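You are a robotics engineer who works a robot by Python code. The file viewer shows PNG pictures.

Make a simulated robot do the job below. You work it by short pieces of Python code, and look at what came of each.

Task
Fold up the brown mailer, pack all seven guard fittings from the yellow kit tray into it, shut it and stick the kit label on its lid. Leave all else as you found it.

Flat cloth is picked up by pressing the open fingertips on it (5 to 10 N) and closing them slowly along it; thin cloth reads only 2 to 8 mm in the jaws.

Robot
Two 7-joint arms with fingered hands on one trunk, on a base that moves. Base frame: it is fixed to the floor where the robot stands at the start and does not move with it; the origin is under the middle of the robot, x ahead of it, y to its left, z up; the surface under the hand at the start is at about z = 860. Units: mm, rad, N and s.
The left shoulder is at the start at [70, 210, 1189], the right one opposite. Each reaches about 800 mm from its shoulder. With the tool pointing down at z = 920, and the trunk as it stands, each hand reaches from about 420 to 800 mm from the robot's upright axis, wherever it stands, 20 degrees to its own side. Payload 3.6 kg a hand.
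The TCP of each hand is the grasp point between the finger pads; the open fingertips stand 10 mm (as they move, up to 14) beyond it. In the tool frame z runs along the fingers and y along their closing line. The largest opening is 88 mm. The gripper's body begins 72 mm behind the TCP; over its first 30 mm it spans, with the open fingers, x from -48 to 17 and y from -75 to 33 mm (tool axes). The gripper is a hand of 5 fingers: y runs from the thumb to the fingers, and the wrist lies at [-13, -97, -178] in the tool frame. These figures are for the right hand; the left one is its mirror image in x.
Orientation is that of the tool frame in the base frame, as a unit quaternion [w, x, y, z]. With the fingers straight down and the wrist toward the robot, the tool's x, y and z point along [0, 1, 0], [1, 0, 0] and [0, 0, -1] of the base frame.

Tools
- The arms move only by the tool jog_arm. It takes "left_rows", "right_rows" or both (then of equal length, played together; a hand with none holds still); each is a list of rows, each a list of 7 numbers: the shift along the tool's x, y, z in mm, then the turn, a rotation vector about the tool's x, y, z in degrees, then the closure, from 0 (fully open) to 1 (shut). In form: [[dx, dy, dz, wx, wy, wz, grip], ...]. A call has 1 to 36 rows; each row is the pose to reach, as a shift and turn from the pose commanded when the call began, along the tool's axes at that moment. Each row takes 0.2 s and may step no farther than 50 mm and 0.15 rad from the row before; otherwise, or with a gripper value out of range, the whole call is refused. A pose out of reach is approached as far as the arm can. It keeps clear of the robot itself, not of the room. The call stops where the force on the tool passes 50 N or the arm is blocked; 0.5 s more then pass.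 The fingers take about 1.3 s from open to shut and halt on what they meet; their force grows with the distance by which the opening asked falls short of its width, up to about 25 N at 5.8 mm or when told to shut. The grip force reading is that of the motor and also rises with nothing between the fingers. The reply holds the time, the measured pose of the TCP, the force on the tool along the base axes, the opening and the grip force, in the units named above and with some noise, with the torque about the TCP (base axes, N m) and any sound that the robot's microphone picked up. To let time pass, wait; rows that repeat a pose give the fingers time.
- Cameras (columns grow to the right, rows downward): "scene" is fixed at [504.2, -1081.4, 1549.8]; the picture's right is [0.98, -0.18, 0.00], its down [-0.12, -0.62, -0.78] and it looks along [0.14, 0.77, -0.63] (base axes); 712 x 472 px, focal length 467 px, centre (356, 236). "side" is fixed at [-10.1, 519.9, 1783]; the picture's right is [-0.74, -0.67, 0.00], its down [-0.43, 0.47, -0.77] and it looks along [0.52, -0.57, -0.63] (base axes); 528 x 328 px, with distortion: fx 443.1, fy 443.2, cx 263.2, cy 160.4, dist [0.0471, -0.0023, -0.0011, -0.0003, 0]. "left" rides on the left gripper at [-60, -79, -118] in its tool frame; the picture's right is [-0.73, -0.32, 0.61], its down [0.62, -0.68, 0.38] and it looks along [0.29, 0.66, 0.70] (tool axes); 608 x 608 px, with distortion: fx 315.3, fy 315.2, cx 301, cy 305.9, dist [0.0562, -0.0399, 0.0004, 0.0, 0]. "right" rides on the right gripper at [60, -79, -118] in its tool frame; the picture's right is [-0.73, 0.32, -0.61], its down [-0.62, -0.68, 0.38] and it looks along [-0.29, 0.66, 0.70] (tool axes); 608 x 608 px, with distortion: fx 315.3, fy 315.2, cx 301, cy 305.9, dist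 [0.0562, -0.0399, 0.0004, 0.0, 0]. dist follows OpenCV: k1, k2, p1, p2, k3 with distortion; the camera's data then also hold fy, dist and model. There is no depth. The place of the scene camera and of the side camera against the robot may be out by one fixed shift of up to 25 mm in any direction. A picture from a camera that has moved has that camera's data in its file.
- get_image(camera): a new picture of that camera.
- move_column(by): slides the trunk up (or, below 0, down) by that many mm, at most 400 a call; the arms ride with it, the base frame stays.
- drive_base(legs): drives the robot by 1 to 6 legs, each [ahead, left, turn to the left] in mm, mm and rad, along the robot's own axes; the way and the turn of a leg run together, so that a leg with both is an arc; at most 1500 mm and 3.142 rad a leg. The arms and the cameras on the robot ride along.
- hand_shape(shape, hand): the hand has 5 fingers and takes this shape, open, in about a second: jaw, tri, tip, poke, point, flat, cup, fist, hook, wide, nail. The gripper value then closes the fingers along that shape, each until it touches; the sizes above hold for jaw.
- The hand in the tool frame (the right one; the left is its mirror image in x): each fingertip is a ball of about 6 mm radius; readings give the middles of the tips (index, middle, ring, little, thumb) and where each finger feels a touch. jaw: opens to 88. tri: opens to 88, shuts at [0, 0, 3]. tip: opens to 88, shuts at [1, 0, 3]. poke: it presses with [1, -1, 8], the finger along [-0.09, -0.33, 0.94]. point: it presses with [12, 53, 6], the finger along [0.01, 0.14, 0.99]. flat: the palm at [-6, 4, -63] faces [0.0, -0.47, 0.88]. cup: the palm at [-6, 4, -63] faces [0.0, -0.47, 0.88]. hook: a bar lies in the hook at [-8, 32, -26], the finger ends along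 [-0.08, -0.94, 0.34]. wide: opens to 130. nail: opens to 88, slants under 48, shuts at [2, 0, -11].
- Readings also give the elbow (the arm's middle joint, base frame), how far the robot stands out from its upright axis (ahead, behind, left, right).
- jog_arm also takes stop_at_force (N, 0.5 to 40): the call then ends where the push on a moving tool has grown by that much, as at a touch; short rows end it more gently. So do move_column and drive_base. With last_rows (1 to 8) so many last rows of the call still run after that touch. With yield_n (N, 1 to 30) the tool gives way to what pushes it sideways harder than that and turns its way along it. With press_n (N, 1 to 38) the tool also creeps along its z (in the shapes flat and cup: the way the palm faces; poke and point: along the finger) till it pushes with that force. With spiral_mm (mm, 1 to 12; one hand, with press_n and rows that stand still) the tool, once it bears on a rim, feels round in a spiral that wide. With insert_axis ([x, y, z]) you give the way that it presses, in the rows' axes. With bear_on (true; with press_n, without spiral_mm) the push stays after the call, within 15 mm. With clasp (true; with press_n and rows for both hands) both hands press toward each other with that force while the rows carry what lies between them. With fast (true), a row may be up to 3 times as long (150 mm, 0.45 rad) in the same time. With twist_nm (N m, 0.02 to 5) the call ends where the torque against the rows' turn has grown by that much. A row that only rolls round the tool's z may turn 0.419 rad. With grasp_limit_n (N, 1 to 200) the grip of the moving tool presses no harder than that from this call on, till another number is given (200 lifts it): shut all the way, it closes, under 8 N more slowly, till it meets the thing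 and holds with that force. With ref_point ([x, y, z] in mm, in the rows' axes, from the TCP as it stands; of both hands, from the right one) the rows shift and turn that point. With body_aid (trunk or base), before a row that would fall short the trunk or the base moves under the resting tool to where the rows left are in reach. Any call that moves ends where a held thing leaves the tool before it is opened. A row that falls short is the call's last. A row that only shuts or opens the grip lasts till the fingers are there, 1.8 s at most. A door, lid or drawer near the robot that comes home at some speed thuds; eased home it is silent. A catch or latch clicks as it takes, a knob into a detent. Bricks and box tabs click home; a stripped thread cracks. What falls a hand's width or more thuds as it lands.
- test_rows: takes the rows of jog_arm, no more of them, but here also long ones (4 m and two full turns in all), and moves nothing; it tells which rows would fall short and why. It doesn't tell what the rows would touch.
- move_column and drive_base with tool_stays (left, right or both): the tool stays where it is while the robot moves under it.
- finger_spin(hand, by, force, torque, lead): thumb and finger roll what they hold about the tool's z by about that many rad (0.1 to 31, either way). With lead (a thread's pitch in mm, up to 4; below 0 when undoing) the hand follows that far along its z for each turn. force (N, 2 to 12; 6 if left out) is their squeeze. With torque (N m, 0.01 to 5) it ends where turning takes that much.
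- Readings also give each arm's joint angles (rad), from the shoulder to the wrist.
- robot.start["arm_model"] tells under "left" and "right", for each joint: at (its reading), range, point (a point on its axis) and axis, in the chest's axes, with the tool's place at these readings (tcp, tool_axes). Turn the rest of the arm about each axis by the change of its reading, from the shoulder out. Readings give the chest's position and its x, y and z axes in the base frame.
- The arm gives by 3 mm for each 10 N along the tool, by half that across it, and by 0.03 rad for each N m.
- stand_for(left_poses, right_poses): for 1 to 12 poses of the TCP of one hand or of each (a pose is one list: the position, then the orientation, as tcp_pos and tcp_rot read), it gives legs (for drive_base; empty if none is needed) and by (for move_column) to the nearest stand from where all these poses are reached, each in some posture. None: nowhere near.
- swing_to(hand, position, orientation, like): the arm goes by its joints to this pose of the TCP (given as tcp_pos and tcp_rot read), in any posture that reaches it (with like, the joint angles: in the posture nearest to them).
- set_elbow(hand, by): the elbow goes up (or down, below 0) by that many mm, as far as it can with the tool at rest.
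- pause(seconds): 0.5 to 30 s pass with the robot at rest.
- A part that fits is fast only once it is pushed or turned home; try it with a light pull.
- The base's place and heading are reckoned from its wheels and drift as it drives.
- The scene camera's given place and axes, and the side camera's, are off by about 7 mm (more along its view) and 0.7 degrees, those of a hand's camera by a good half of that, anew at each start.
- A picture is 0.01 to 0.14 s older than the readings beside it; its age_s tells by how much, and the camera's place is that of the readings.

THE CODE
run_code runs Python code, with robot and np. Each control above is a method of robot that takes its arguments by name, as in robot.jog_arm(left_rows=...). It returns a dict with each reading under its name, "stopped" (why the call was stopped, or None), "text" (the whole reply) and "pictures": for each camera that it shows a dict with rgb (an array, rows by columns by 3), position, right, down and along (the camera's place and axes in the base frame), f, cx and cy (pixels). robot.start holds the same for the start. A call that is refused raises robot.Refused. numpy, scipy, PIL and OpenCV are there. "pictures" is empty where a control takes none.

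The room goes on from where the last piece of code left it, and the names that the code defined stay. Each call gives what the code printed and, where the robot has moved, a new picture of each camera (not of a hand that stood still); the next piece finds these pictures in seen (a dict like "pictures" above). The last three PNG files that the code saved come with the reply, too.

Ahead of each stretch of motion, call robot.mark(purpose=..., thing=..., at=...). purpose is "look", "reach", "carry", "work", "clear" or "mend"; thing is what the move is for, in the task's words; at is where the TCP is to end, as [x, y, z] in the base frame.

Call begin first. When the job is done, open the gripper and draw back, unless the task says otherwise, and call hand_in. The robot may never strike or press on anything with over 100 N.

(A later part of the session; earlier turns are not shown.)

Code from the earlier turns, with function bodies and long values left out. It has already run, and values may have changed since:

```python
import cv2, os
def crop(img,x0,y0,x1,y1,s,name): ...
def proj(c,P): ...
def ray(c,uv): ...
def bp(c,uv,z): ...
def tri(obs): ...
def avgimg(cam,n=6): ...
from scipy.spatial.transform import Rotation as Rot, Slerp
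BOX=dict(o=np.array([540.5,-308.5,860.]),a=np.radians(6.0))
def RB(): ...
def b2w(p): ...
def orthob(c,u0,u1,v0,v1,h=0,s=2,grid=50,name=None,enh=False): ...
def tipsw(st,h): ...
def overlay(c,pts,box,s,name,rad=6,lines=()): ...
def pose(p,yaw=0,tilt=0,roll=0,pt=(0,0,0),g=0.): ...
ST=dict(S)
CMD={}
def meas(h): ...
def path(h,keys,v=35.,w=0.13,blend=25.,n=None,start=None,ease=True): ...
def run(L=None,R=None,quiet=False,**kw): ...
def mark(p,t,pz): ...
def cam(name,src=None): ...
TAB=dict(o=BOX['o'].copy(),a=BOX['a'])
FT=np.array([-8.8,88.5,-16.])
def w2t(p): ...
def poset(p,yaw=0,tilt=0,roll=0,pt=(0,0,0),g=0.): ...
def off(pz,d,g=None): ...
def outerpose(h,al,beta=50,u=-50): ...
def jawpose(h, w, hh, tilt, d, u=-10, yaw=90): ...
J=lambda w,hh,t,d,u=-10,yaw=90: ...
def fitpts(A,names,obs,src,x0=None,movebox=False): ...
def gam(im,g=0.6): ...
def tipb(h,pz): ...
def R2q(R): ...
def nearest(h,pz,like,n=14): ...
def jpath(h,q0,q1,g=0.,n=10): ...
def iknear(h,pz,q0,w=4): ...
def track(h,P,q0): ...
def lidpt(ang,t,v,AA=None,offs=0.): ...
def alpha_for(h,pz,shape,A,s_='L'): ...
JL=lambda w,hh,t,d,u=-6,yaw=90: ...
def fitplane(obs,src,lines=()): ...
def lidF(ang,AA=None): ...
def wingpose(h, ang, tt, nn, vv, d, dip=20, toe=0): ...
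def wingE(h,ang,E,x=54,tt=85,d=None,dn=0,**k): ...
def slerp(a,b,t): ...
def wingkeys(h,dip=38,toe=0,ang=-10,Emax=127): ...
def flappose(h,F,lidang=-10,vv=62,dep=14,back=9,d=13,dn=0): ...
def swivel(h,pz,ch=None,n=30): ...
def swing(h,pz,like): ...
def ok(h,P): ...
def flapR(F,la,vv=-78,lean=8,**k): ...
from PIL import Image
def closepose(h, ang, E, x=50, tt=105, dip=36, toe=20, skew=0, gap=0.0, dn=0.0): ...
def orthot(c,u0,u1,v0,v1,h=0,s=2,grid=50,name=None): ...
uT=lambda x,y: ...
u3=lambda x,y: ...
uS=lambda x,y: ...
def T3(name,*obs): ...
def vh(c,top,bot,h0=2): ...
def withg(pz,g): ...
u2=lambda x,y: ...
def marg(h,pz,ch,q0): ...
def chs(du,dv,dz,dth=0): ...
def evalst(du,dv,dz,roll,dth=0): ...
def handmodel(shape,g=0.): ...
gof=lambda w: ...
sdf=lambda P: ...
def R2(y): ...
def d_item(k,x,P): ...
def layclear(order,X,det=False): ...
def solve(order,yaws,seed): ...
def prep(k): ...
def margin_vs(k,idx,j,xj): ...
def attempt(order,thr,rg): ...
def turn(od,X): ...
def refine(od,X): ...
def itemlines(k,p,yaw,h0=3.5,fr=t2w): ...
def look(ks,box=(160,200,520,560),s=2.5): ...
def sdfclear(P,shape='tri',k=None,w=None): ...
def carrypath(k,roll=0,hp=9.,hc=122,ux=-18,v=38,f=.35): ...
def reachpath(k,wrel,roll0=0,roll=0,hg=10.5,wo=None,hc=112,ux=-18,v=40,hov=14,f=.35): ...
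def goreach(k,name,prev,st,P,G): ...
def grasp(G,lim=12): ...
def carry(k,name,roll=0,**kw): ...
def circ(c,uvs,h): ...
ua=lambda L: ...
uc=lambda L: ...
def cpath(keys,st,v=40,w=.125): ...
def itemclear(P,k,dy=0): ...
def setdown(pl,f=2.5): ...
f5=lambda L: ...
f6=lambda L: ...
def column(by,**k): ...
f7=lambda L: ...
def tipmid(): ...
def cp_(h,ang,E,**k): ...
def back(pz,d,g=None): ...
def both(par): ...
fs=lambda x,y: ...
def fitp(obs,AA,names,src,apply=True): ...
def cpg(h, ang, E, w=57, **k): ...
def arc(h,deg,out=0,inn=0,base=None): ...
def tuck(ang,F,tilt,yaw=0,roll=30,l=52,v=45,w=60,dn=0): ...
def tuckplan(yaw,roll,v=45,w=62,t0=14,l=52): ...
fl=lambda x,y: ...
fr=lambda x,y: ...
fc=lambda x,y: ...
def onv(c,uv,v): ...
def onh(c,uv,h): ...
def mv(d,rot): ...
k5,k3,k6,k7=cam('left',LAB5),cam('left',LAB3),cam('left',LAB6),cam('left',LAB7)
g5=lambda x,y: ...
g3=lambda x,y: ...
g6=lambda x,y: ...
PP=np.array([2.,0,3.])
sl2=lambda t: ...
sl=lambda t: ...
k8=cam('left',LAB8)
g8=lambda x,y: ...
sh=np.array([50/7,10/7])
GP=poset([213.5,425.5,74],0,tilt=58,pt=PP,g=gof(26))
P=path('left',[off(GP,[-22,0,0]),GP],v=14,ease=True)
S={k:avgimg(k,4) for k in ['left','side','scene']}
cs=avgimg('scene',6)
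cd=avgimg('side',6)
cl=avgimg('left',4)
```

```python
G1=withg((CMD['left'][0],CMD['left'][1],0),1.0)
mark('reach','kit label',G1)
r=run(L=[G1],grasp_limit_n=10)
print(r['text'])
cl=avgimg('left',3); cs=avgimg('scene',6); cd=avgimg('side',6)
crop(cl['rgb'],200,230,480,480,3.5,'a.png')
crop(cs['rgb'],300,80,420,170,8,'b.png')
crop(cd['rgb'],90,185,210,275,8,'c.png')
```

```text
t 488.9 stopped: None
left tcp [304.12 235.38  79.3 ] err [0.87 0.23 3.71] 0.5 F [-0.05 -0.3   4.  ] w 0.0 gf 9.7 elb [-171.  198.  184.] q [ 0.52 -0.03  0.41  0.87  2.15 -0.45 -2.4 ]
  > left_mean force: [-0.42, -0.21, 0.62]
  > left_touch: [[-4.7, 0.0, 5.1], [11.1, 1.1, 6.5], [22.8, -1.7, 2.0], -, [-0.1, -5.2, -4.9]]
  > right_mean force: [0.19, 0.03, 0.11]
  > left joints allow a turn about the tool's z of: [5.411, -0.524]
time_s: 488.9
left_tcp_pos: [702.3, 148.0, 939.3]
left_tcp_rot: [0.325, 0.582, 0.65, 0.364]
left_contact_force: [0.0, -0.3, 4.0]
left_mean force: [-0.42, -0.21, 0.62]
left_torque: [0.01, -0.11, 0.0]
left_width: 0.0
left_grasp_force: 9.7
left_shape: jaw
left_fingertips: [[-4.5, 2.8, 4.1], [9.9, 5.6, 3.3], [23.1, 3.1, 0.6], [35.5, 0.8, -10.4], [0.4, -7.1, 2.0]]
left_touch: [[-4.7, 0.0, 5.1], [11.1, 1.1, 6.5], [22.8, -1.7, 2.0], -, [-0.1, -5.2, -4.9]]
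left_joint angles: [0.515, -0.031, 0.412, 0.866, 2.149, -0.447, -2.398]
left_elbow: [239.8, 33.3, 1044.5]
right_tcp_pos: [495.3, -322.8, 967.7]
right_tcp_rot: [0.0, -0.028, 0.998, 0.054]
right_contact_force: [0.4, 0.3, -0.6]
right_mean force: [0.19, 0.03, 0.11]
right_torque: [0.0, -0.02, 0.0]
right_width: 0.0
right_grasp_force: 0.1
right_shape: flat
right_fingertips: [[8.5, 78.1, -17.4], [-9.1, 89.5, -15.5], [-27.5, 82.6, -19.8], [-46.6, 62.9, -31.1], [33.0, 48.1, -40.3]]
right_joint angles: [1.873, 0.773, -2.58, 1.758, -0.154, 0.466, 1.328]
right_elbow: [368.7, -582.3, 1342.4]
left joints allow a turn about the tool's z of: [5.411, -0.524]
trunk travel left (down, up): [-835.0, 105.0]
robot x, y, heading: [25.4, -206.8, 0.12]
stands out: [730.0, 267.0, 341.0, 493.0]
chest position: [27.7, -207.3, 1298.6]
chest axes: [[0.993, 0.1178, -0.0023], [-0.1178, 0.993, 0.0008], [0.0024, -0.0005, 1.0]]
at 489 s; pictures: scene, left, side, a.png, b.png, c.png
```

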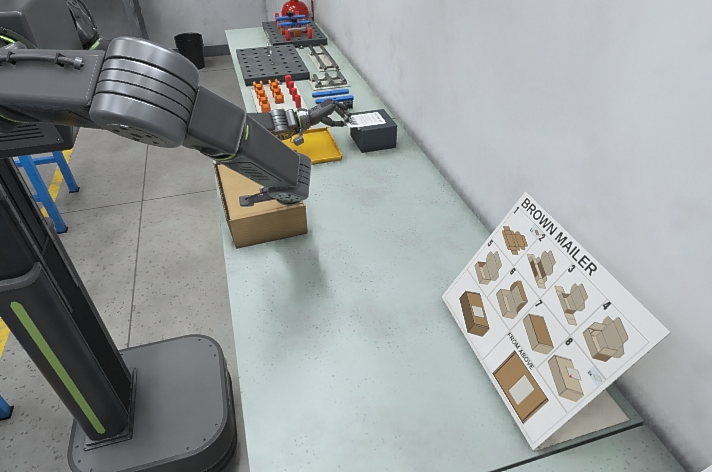

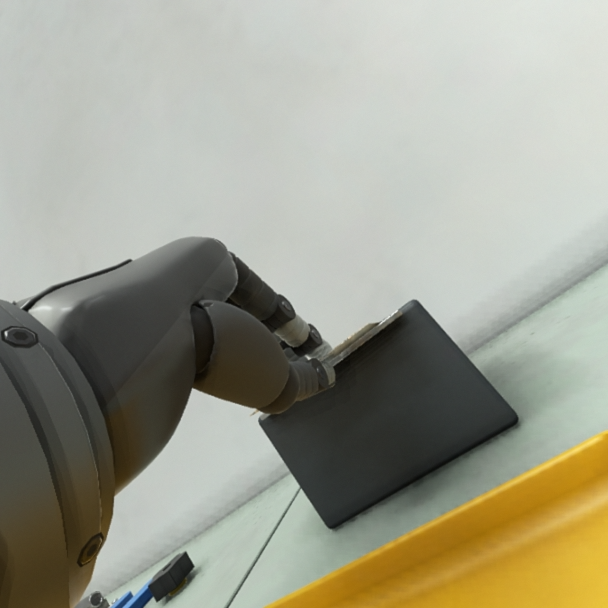

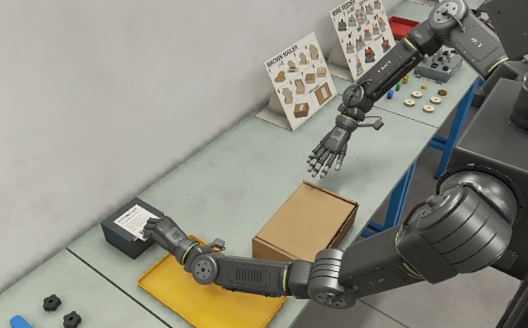

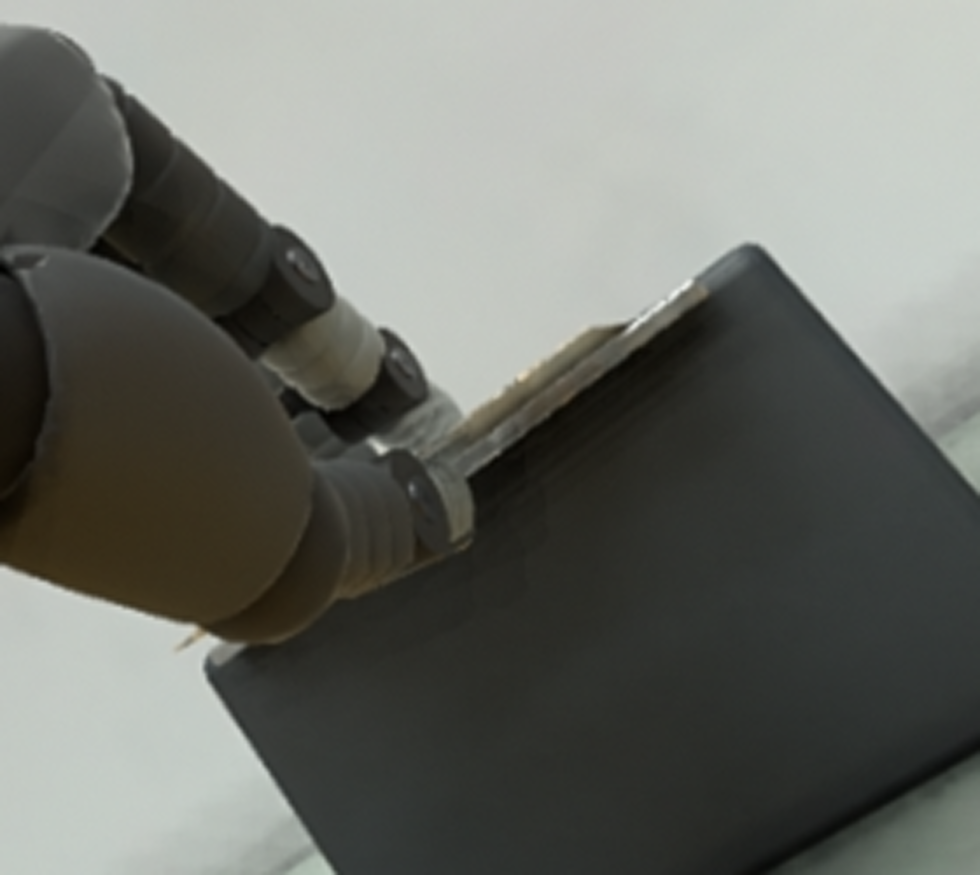

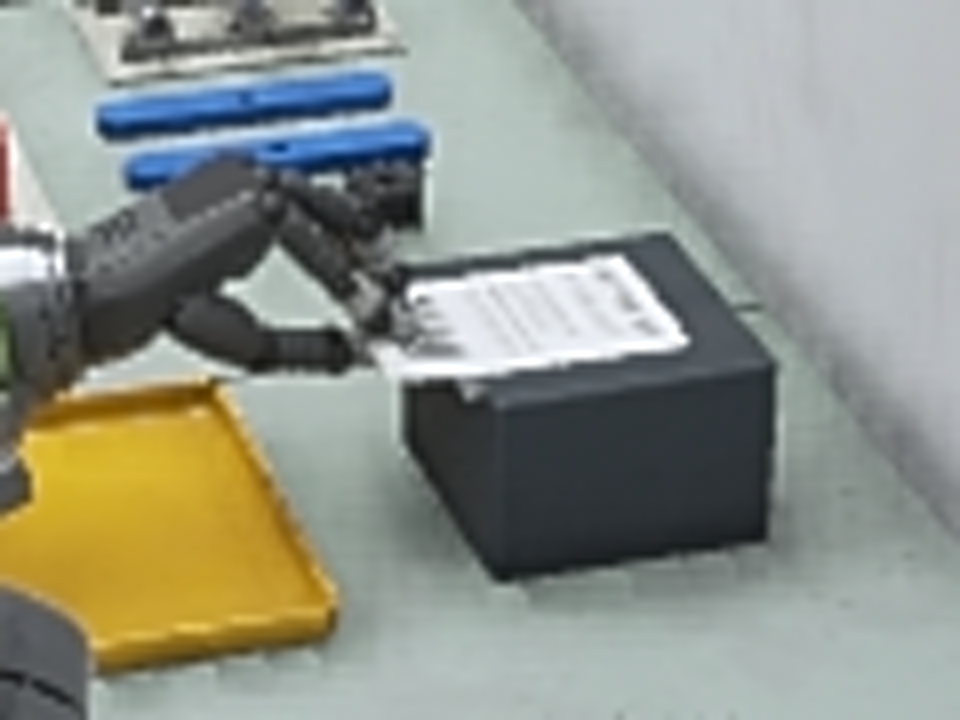

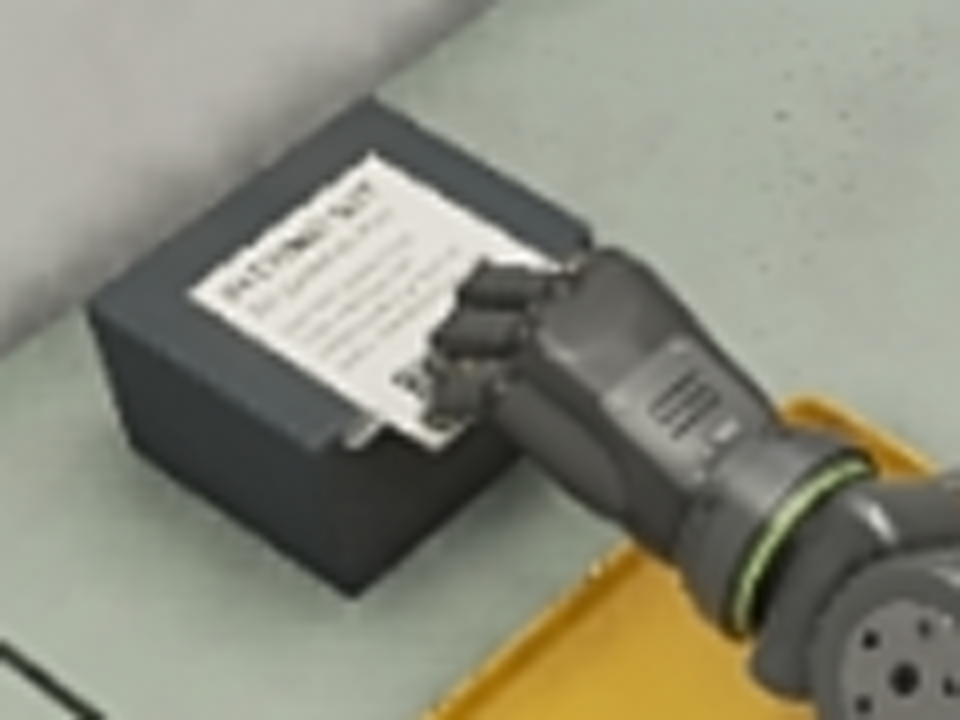

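```python
K1=poset([213.5,425.5,112],0,tilt=58,pt=PP,g=1)
P=path('left',[K1],v=6)
print(len(P),ok('left',P))
mark('work','kit label',K1)
r=run(L=P,stop_at_force=7)
print([l for l in r['text'].splitlines() if 'left_fingertips' in l or 'left_touch' in l])
cl=avgimg('left',3); cs=avgimg('scene',6); cd=avgimg('side',6)
crop(cl['rgb'],200,230,520,520,3.2,'a.png')
crop(cs['rgb'],300,70,420,170,8,'b.png')
crop(cd['rgb'],90,175,210,275,8,'c.png')
```

```text
8 True
t 491.1 stopped: None
left tcp [305.04 235.43 114.9 ] err [1.79 0.28 1.31] 0.2 F [-0.67  0.82 -0.5 ] w 0.0 gf 9.9 elb [-183.  206.  176.] q [ 0.45  0.02  0.25  1.06  2.07 -0.29 -2.16]
  > left_touch: [[-4.8, -2.0, 3.0], [10.6, 0.2, 2.7], -, -, [0.5, -2.0, 2.4]]
  > left joints allow a turn about the tool's z of: [5.411, -0.524]
['left_fingertips: [[-6.0, 0.5, 2.7], [10.0, 4.8, 2.3], [23.1, 2.1, -0.3], [35.5, 0.8, -10.4], [0.4, -6.0, 1.6]]', 'left_touch: [[-4.8, -2.0, 3.0], [10.6, 0.2, 2.7], -, -, [0.5, -2.0, 2.4]]']
at 491 s; pictures: scene, left, side, a.png, b.png, c.png
```

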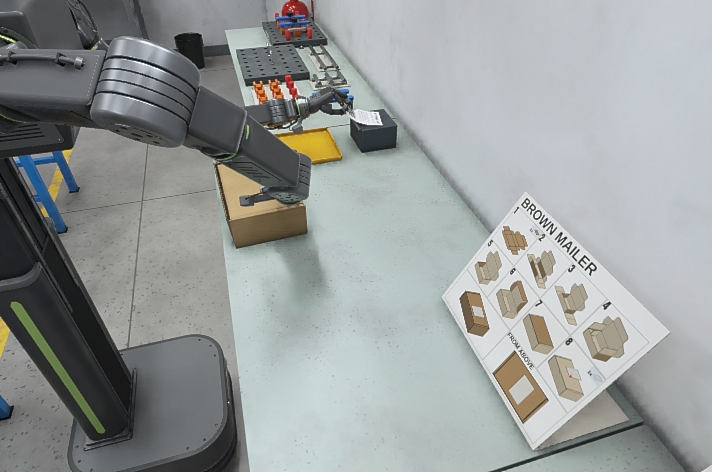

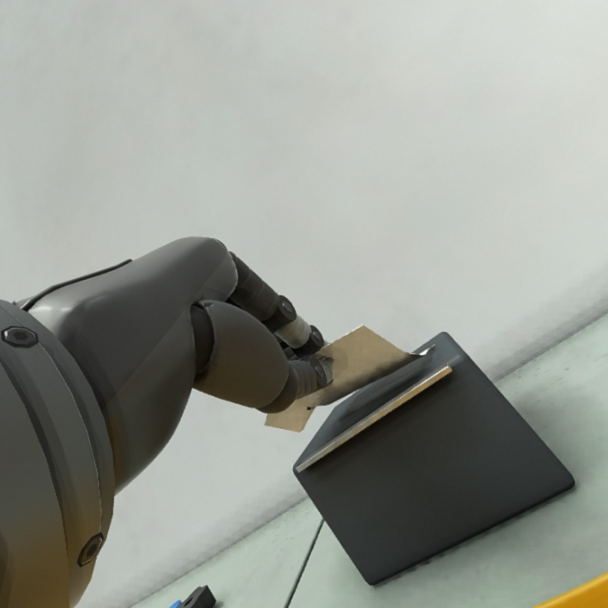

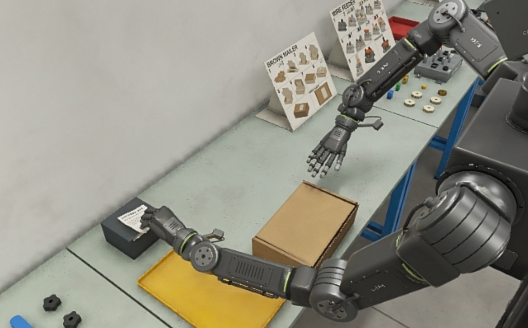

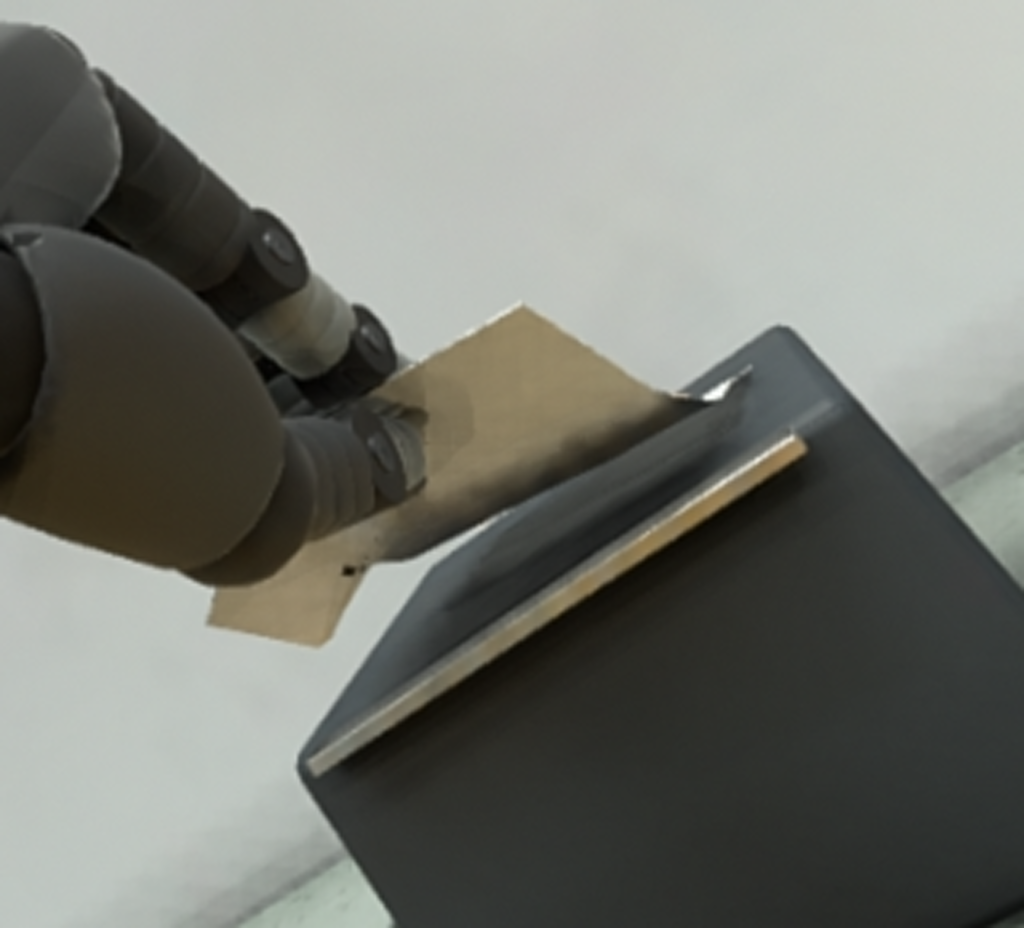

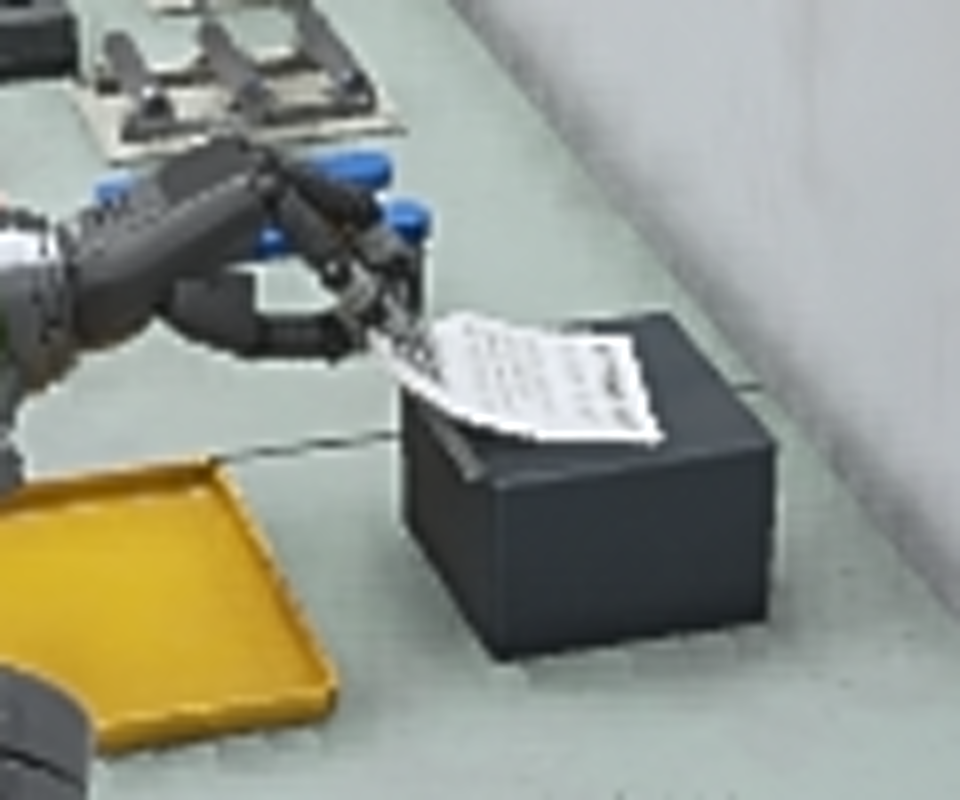

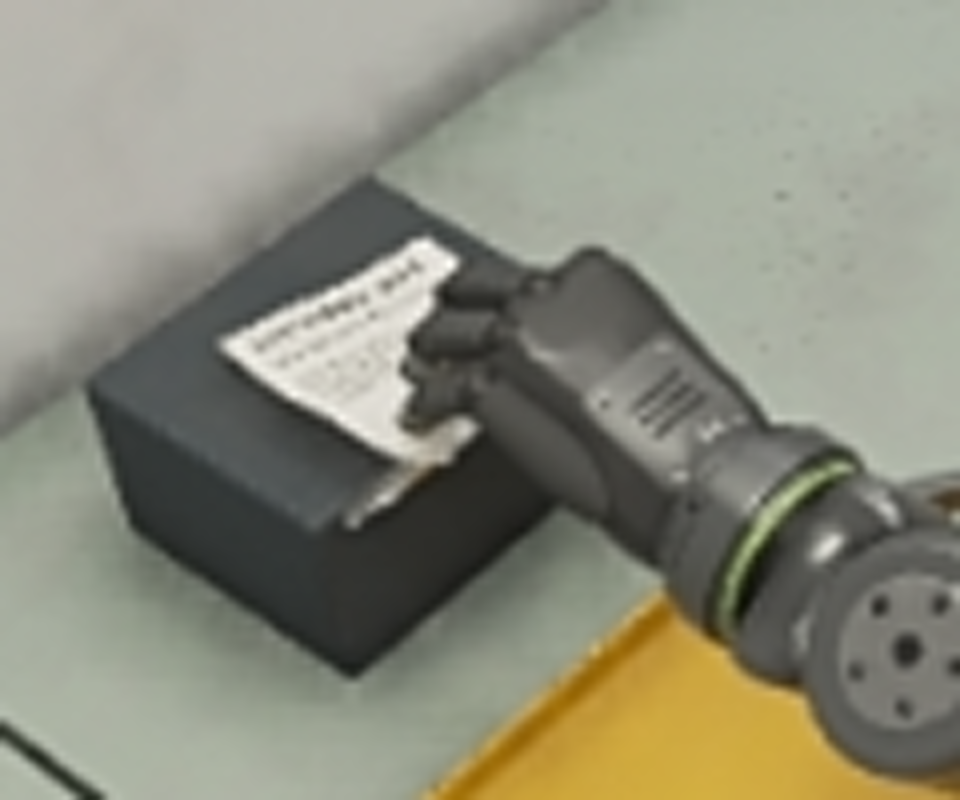

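```python
K2=poset([208,423,185],0,tilt=58,pt=PP,g=1)
K3=poset([140,350,205],1,tilt=58,pt=PP,g=1)
P=path('left',[K2,K3],v=16,blend=30)
print(len(P),ok('left',P))
mark('carry','kit label',K3)
r=run(L=P)
print([l for l in r['text'].splitlines() if 'left_fingertips' in l or 'left_touch' in l])
cl=avgimg('left',3); cs=avgimg('scene',6); cd=avgimg('side',6)
pp=meas('left')[0]
def cc(c,p,w,hh,s,name,dx=0,dy=0):
    x,y=proj(c,np.array(p)).astype(int); x+=dx;y+=dy
    H,W=c['rgb'].shape[:2]
    x0=int(np.clip(x-w//2,0,W-w)); y0=int(np.clip(y-hh//2,0,H-hh))
    crop(c['rgb'],x0,y0,x0+w,y0+hh,s,name); print(name,x0,y0,s)
cc(cl,pp,320,320,3,'a.png',40,50)
cc(cs,pp,120,100,8,'b.png',0,10)
cc(cd,pp,120,100,8,'c.png',0,5)
```

```text
12 True
t 494.0 stopped: None
left tcp [226.23 165.46 207.8 ] err [0.28 1.92 1.21] 0.2 F [ 0.33  1.36 -0.6 ] w 0.0 gf 10.1 elb [-239.  315.  174.] q [ 0.27  0.43 -0.41  1.76  2.37  0.49 -1.94]
  > left_touch: [[-5.0, -1.7, 2.9], [10.0, -0.6, 1.9], -, -, [-1.7, -1.4, 2.6]]
  > left joints allow a turn about the tool's z of: [4.712, -0.873]
['left_fingertips: [[-6.0, 0.5, 2.7], [9.0, 4.1, 3.5], [23.1, 2.1, -0.3], [35.5, 0.8, -10.4], [0.2, -7.1, 1.2]]', 'left_touch: [[-5.0, -1.7, 2.9], [10.0, -0.6, 1.9], -, -, [-1.7, -1.4, 2.6]]']
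a.png 185 255 3
b.png 264 61 8
c.png 129 143 8
at 494 s; pictures: scene, left, side, a.png, b.png, c.png
```

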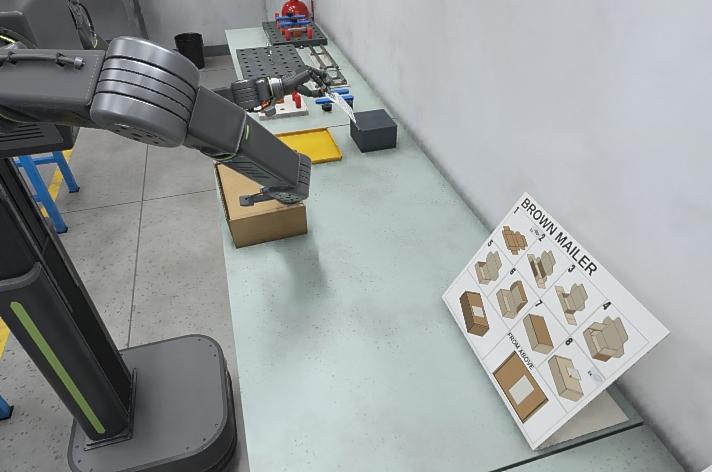

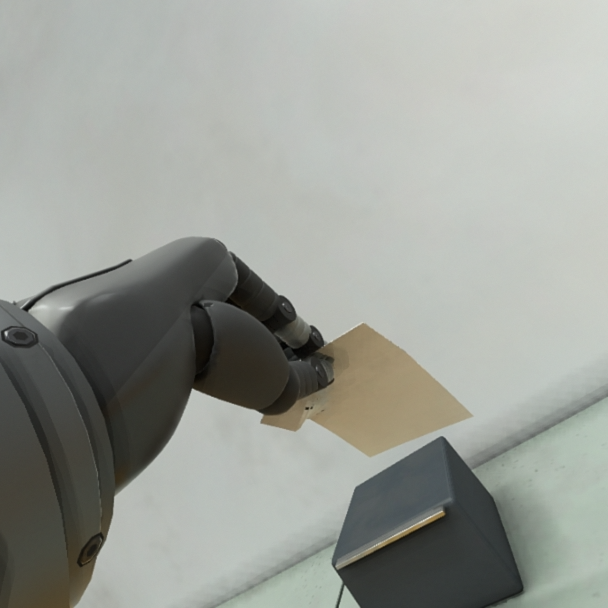

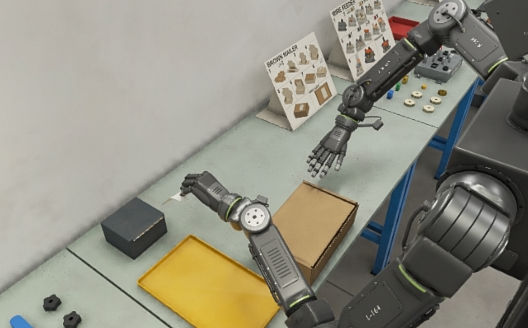

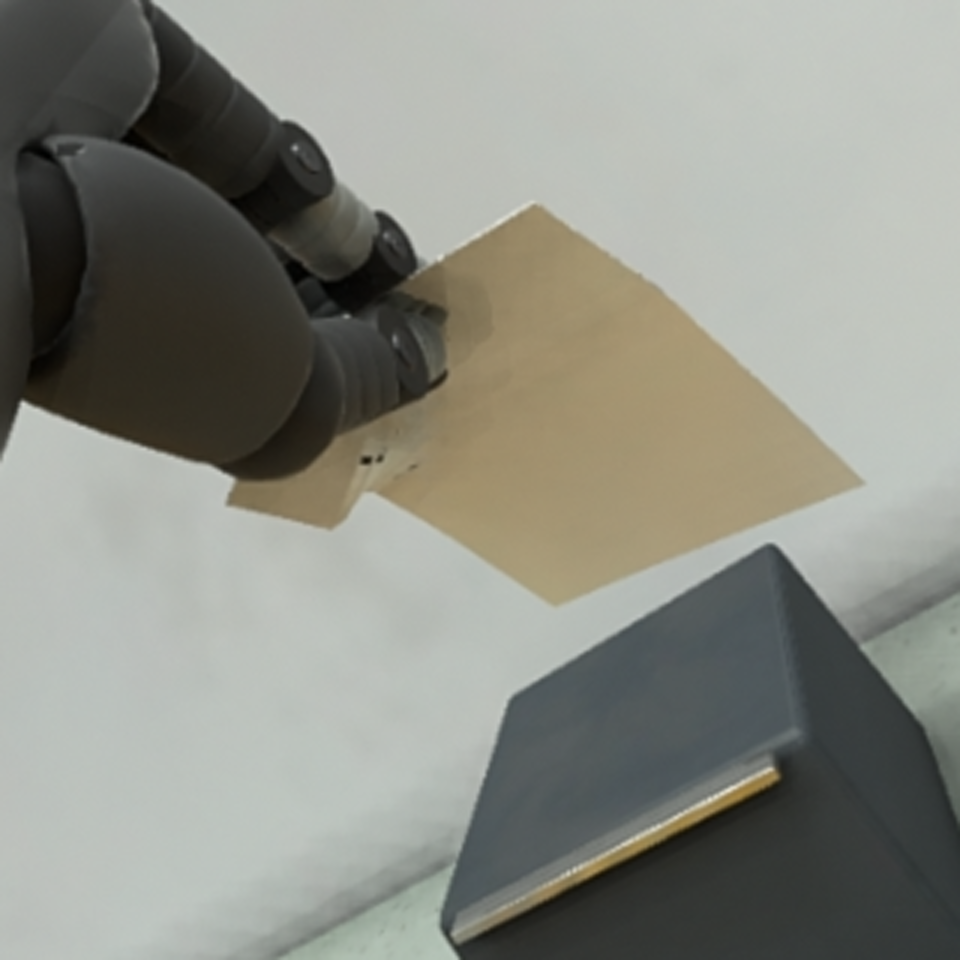

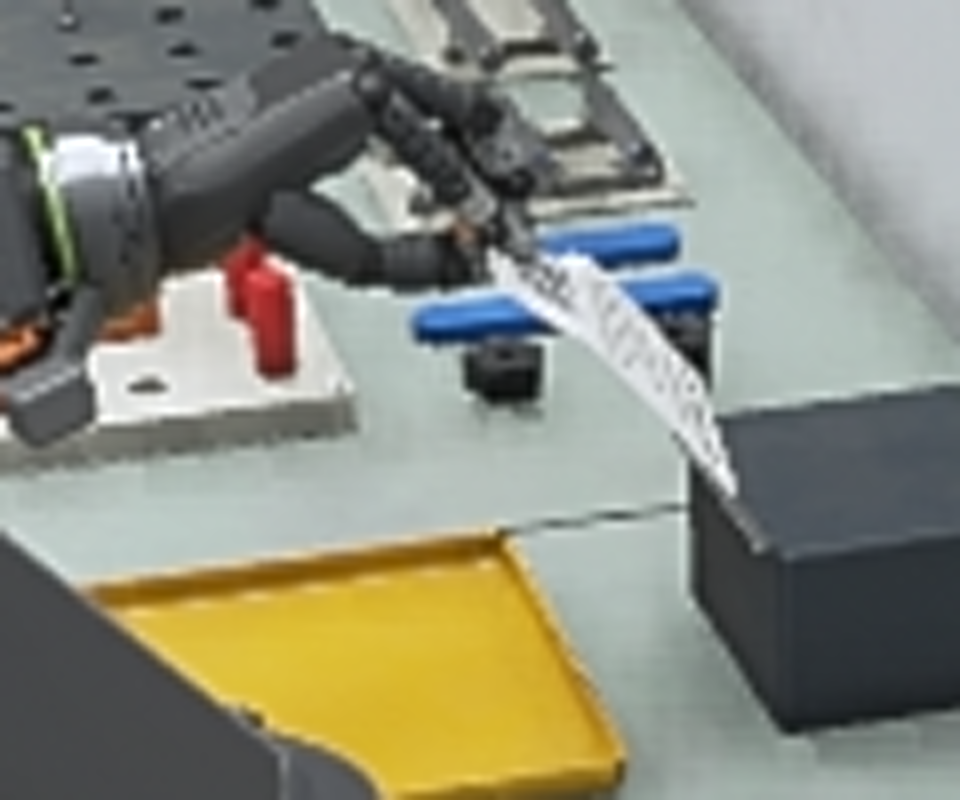

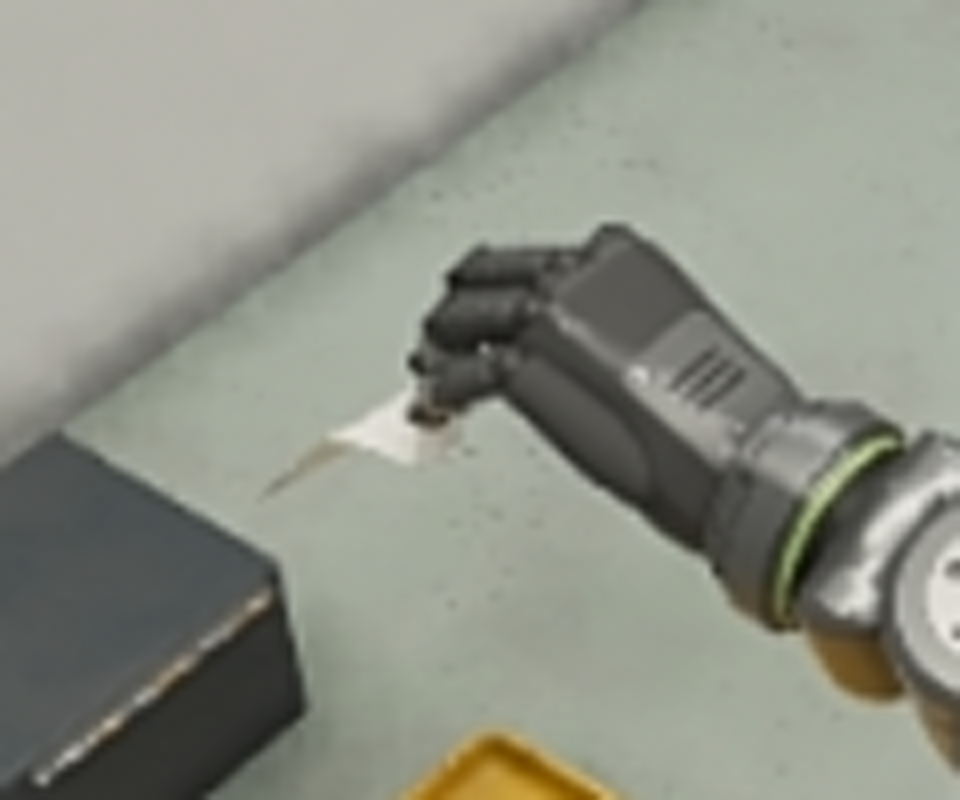

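```python
CL=cam('left',{'left':cl}); CS=cam('scene',{'scene':cs}); CD=cam('side',{'side':cd})
def px(X,Y,x0,y0,s): return (x0+(X+.5)/s-.5,y0+(Y+.5)/s-.5)
a=lambda X,Y:(CL,px(X,Y,185,255,3)); b=lambda X,Y:(CS,px(X,Y,264,61,8)); c_=lambda X,Y:(CD,px(X,Y,129,143,8))
pm,Rm=meas('left'); pin=pm+Rm@np.array(PP,float)
print('pinch',w2t(pin))
out={}
for n,obs in dict(NR=[a(537,204),b(487,255)],FR=[a(864,483),b(737,497)],FL=[a(556,605),b(722,418)],FL2=[a(556,605),c_(258,498)],FL3=[a(556,605),c_(258,498),b(722,418)],NL=[a(227,503),c_(462,440)],KK=[a(335,529),c_(412,465)]).items():
    p,e=tri(obs); out[n]=p
    print(n,w2t(p).round(1),e,'rel pinch (TAB)',(w2t(p)-w2t(pin)).round(1),'tool',(Rm.T@(p-pm)).round(1))
print(np.linalg.norm(out['NR']-out['FR']),np.linalg.norm(out['FL']-out['FR']),np.linalg.norm(out['FL3']-out['FR']),np.linalg.norm(out['NL']-out['NR']))
tp=tipsw(ST,'left')
overlay(CS,tp,(264,61,384,161),8,'b.png',lines=[[out['NR'],out['FR'],out['FL3'],out['KK'],out['NL'],out['NR']]])
overlay(CD,tp,(129,143,249,243),8,'c.png',lines=[[out['NR'],out['FR'],out['FL3'],out['KK'],out['NL'],out['NR']]])
_=overlay(CL,tp,(185,255,505,575),3,'a.png',lines=[[out['NR'],out['FR'],out['FL3'],out['KK'],out['NL'],out['NR']]])
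```

```text
pinch [140.19 351.93 206.22]
NR [125.4 319.9 213.1] [5.0, 5.0] rel pinch (TAB) [-14.8 -32.1   6.9] tool [-29.8  -2.2 -13.6]
FR [206.  317.3 127.4] [1.1, 1.1] rel pinch (TAB) [ 65.9 -34.6 -78.8] tool [-33.7 -32.3 100.1]
FL [222.2 391.8 127.2] [7.0, 7.0] rel pinch (TAB) [ 82.1  39.9 -79.1] tool [ 40.6 -23.5 115. ]
FL2 [215.  391.6 135.5] [0.6, 0.6] rel pinch (TAB) [ 74.8  39.6 -70.7] tool [ 40.4 -20.2 104.4]
FL3 [220.3 389.2 128.5] [7.2, 1.2, 7.0] rel pinch (TAB) [ 80.1  37.3 -77.7] tool [ 38.  -23.4 112.6]
NL [124.5 384.  203. ] [1.8, 1.8] rel pinch (TAB) [-15.7  32.   -3.2] tool [ 34.3 -10.8  -8.2]
KK [145.5 385.9 186. ] [0.9, 0.9] rel pinch (TAB) [  5.3  34.  -20.3] tool [ 35.9 -14.2  18.7]
117.664129459764 76.27962059624524 73.34751527018975 64.91037759506702
at 494 s; pictures: b.png, c.png, a.png
```

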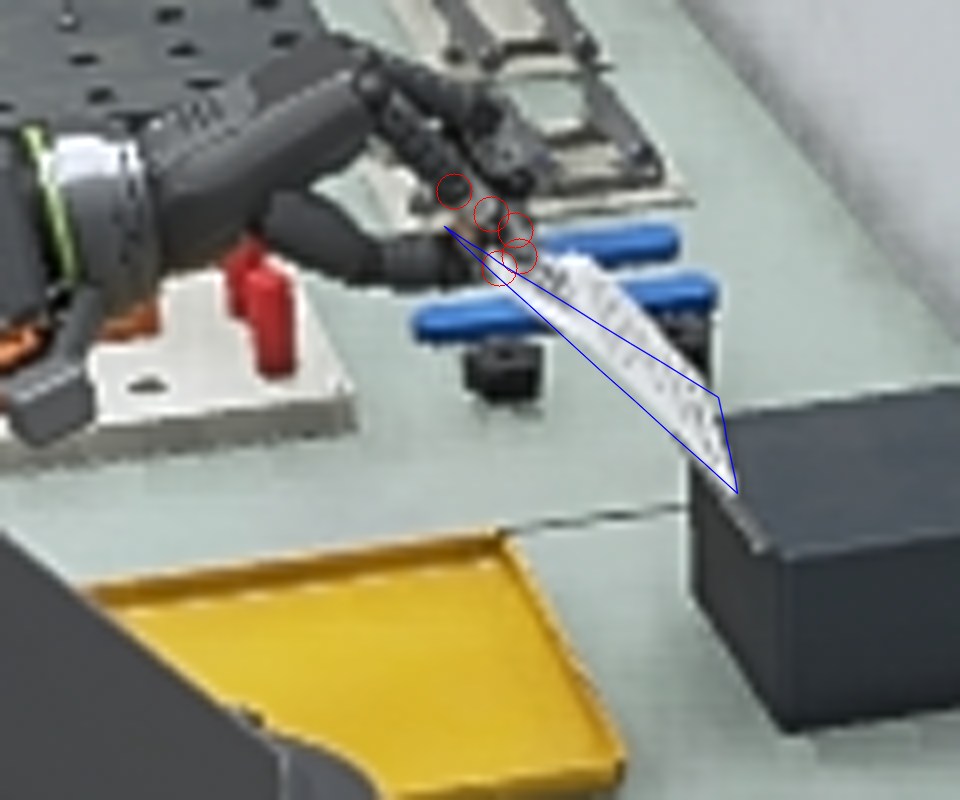

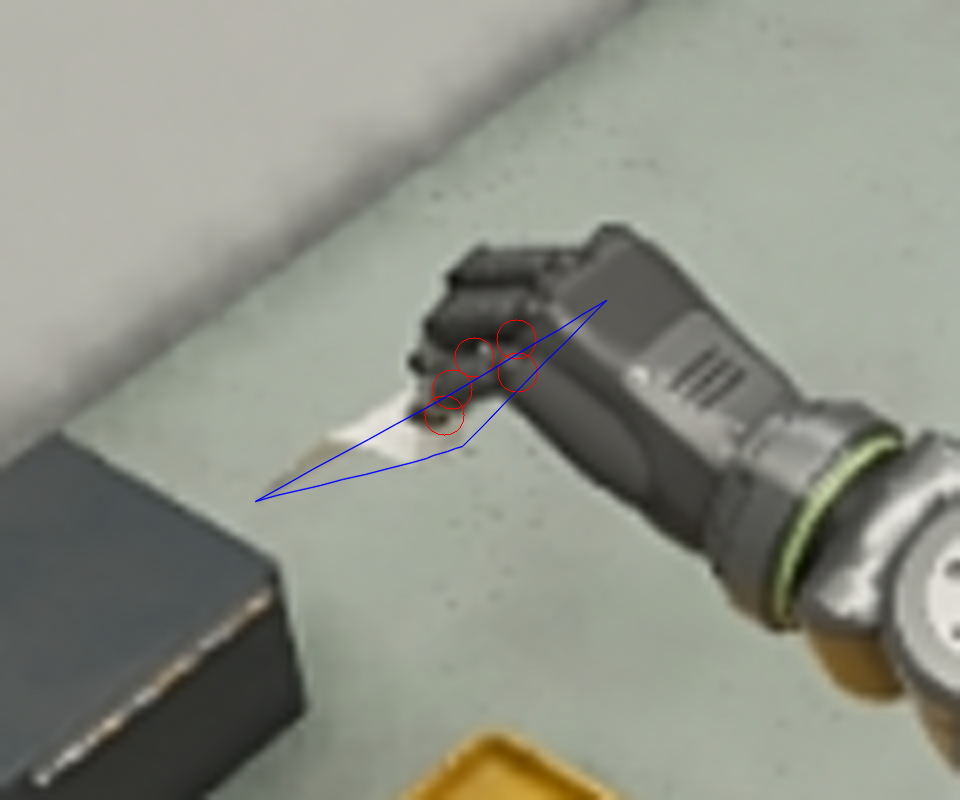

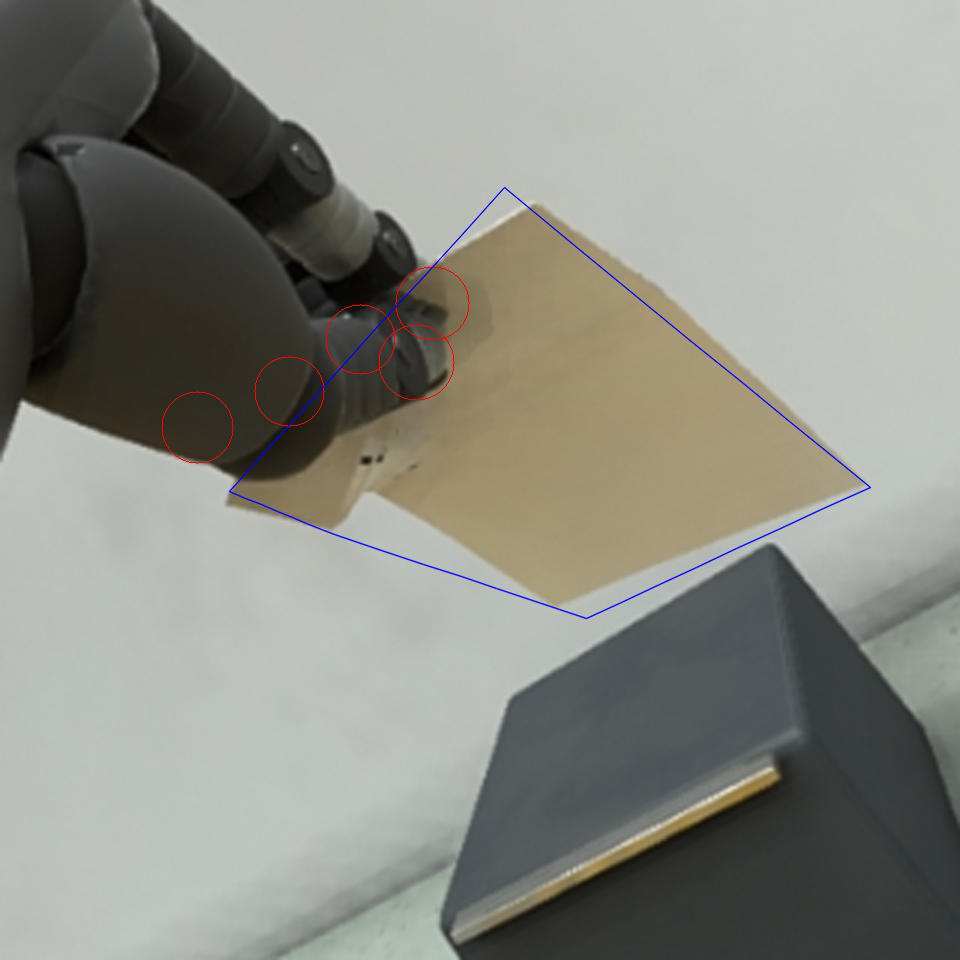

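```python
i1=orthob(CS,-130,130,-170,170,h=81,s=2.2,grid=50); i2=orthob(CD,-130,130,-170,170,h=81,s=2.2,grid=50)
for im in (i1,i2):
    f=lambda u,v:(int((170-v)*2.2),int((130-u)*2.2))
    cv2.rectangle(im,f(83,128),f(-83,-128),(0,255,0),1); cv2.rectangle(im,f(56,17.5),f(-56,-57.5),(255,255,255),1)
Image.fromarray(np.hstack([i1,i2])).save('a.png')
H1=pose([-14,-21,178],0,tilt=58,pt=PP,g=1)
Hm=pose([30,20,200],0,tilt=58,pt=PP,g=1)
P=path('left',[Hm,H1],v=24,blend=40)
arc=[pose([56-102*np.cos(t),-21,81+102*np.sin(t)],0,tilt=58,pt=PP,g=1) for t in np.radians([47,40,32,24,16,10])]
P2=path('left',arc,v=12,start=H1)
print(len(P),len(P2),ok('left',P+P2))
```

```text
14 9 True
at 494 s; pictures: scene, side, a.png
```

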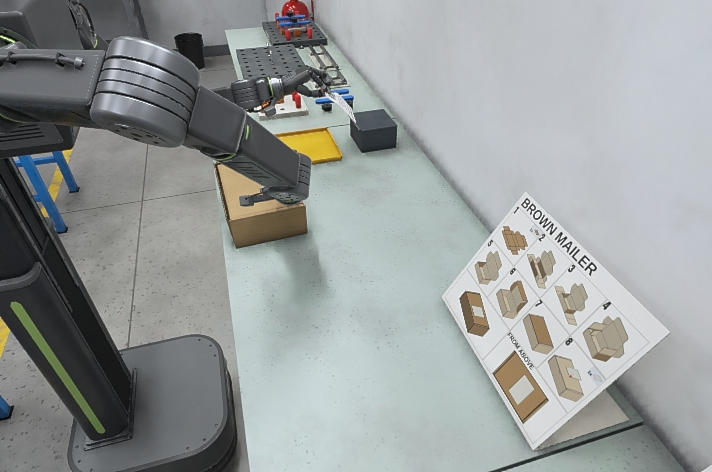

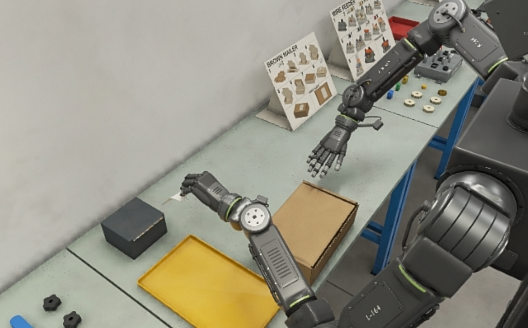

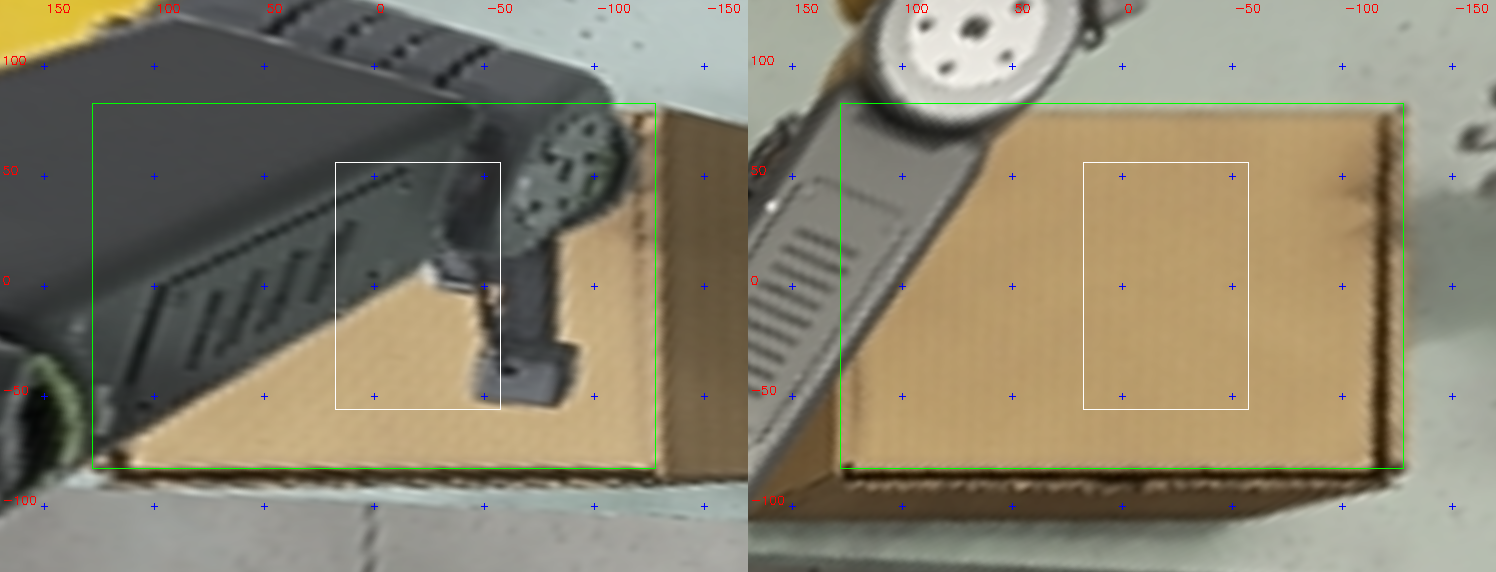

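```python
H1=pose([-16,-21,176],0,tilt=58,pt=PP,g=1)
P=path('left',[Hm,H1],v=24,blend=40)
mark('carry','kit label',H1)
r=run(L=P)
print([l for l in r['text'].splitlines() if 'left_fingertips' in l])
def looks(n=5,right=True):
    global cl,cs,cd,cr,CL,CS,CD,CR
    cl=avgimg('left',3); cs=avgimg('scene',n); cd=avgimg('side',n); cr=avgimg('right',3)
    CL=cam('left',{'left':cl}); CS=cam('scene',{'scene':cs}); CD=cam('side',{'side':cd}); CR=cam('right',{'right':cr})
looks()
TG=[b2w([[54,17.5,81],[54,-57.5,81],[-58,-57.5,79],[-58,17.5,79],[54,17.5,81]])]
LID=[b2w([[78,116,81],[78,-116,81],[-82,-116,78],[-82,116,78],[78,116,81]])]
overlay(CL,[],(150,200,608,608),2.2,'a.png',lines=TG+LID)
overlay(CR,[],(0,0,608,608),1.7,'b.png',lines=TG+LID)
_=overlay(CD,[],(230,140,390,290),6,'c.png',lines=TG+LID)
```

```text
t 497.3 stopped: None
left tcp [-17.99 -20.62 180.6 ] err [0.56 2.38 3.01] 0.3 F [ 0.15 -0.33  0.3 ] w 0.0 gf 10.0 elb [-376.  236.  135.] q [-0.17  0.17 -0.95  2.11  1.61  0.99 -1.87]
  > left_touch: [[-4.9, -3.3, 3.3], [9.6, -0.3, 2.4], -, -, [-0.9, -1.7, 2.2]]
  > left joints allow a turn about the tool's z of: [1.396, -0.698]
['left_fingertips: [[-5.5, 0.8, 2.3], [9.1, 3.4, 1.6], [23.1, 2.1, -0.3], [35.5, 0.8, -10.4], [-1.7, -6.8, 2.4]]']
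at 497 s; pictures: scene, left, side, a.png, b.png, c.png
```

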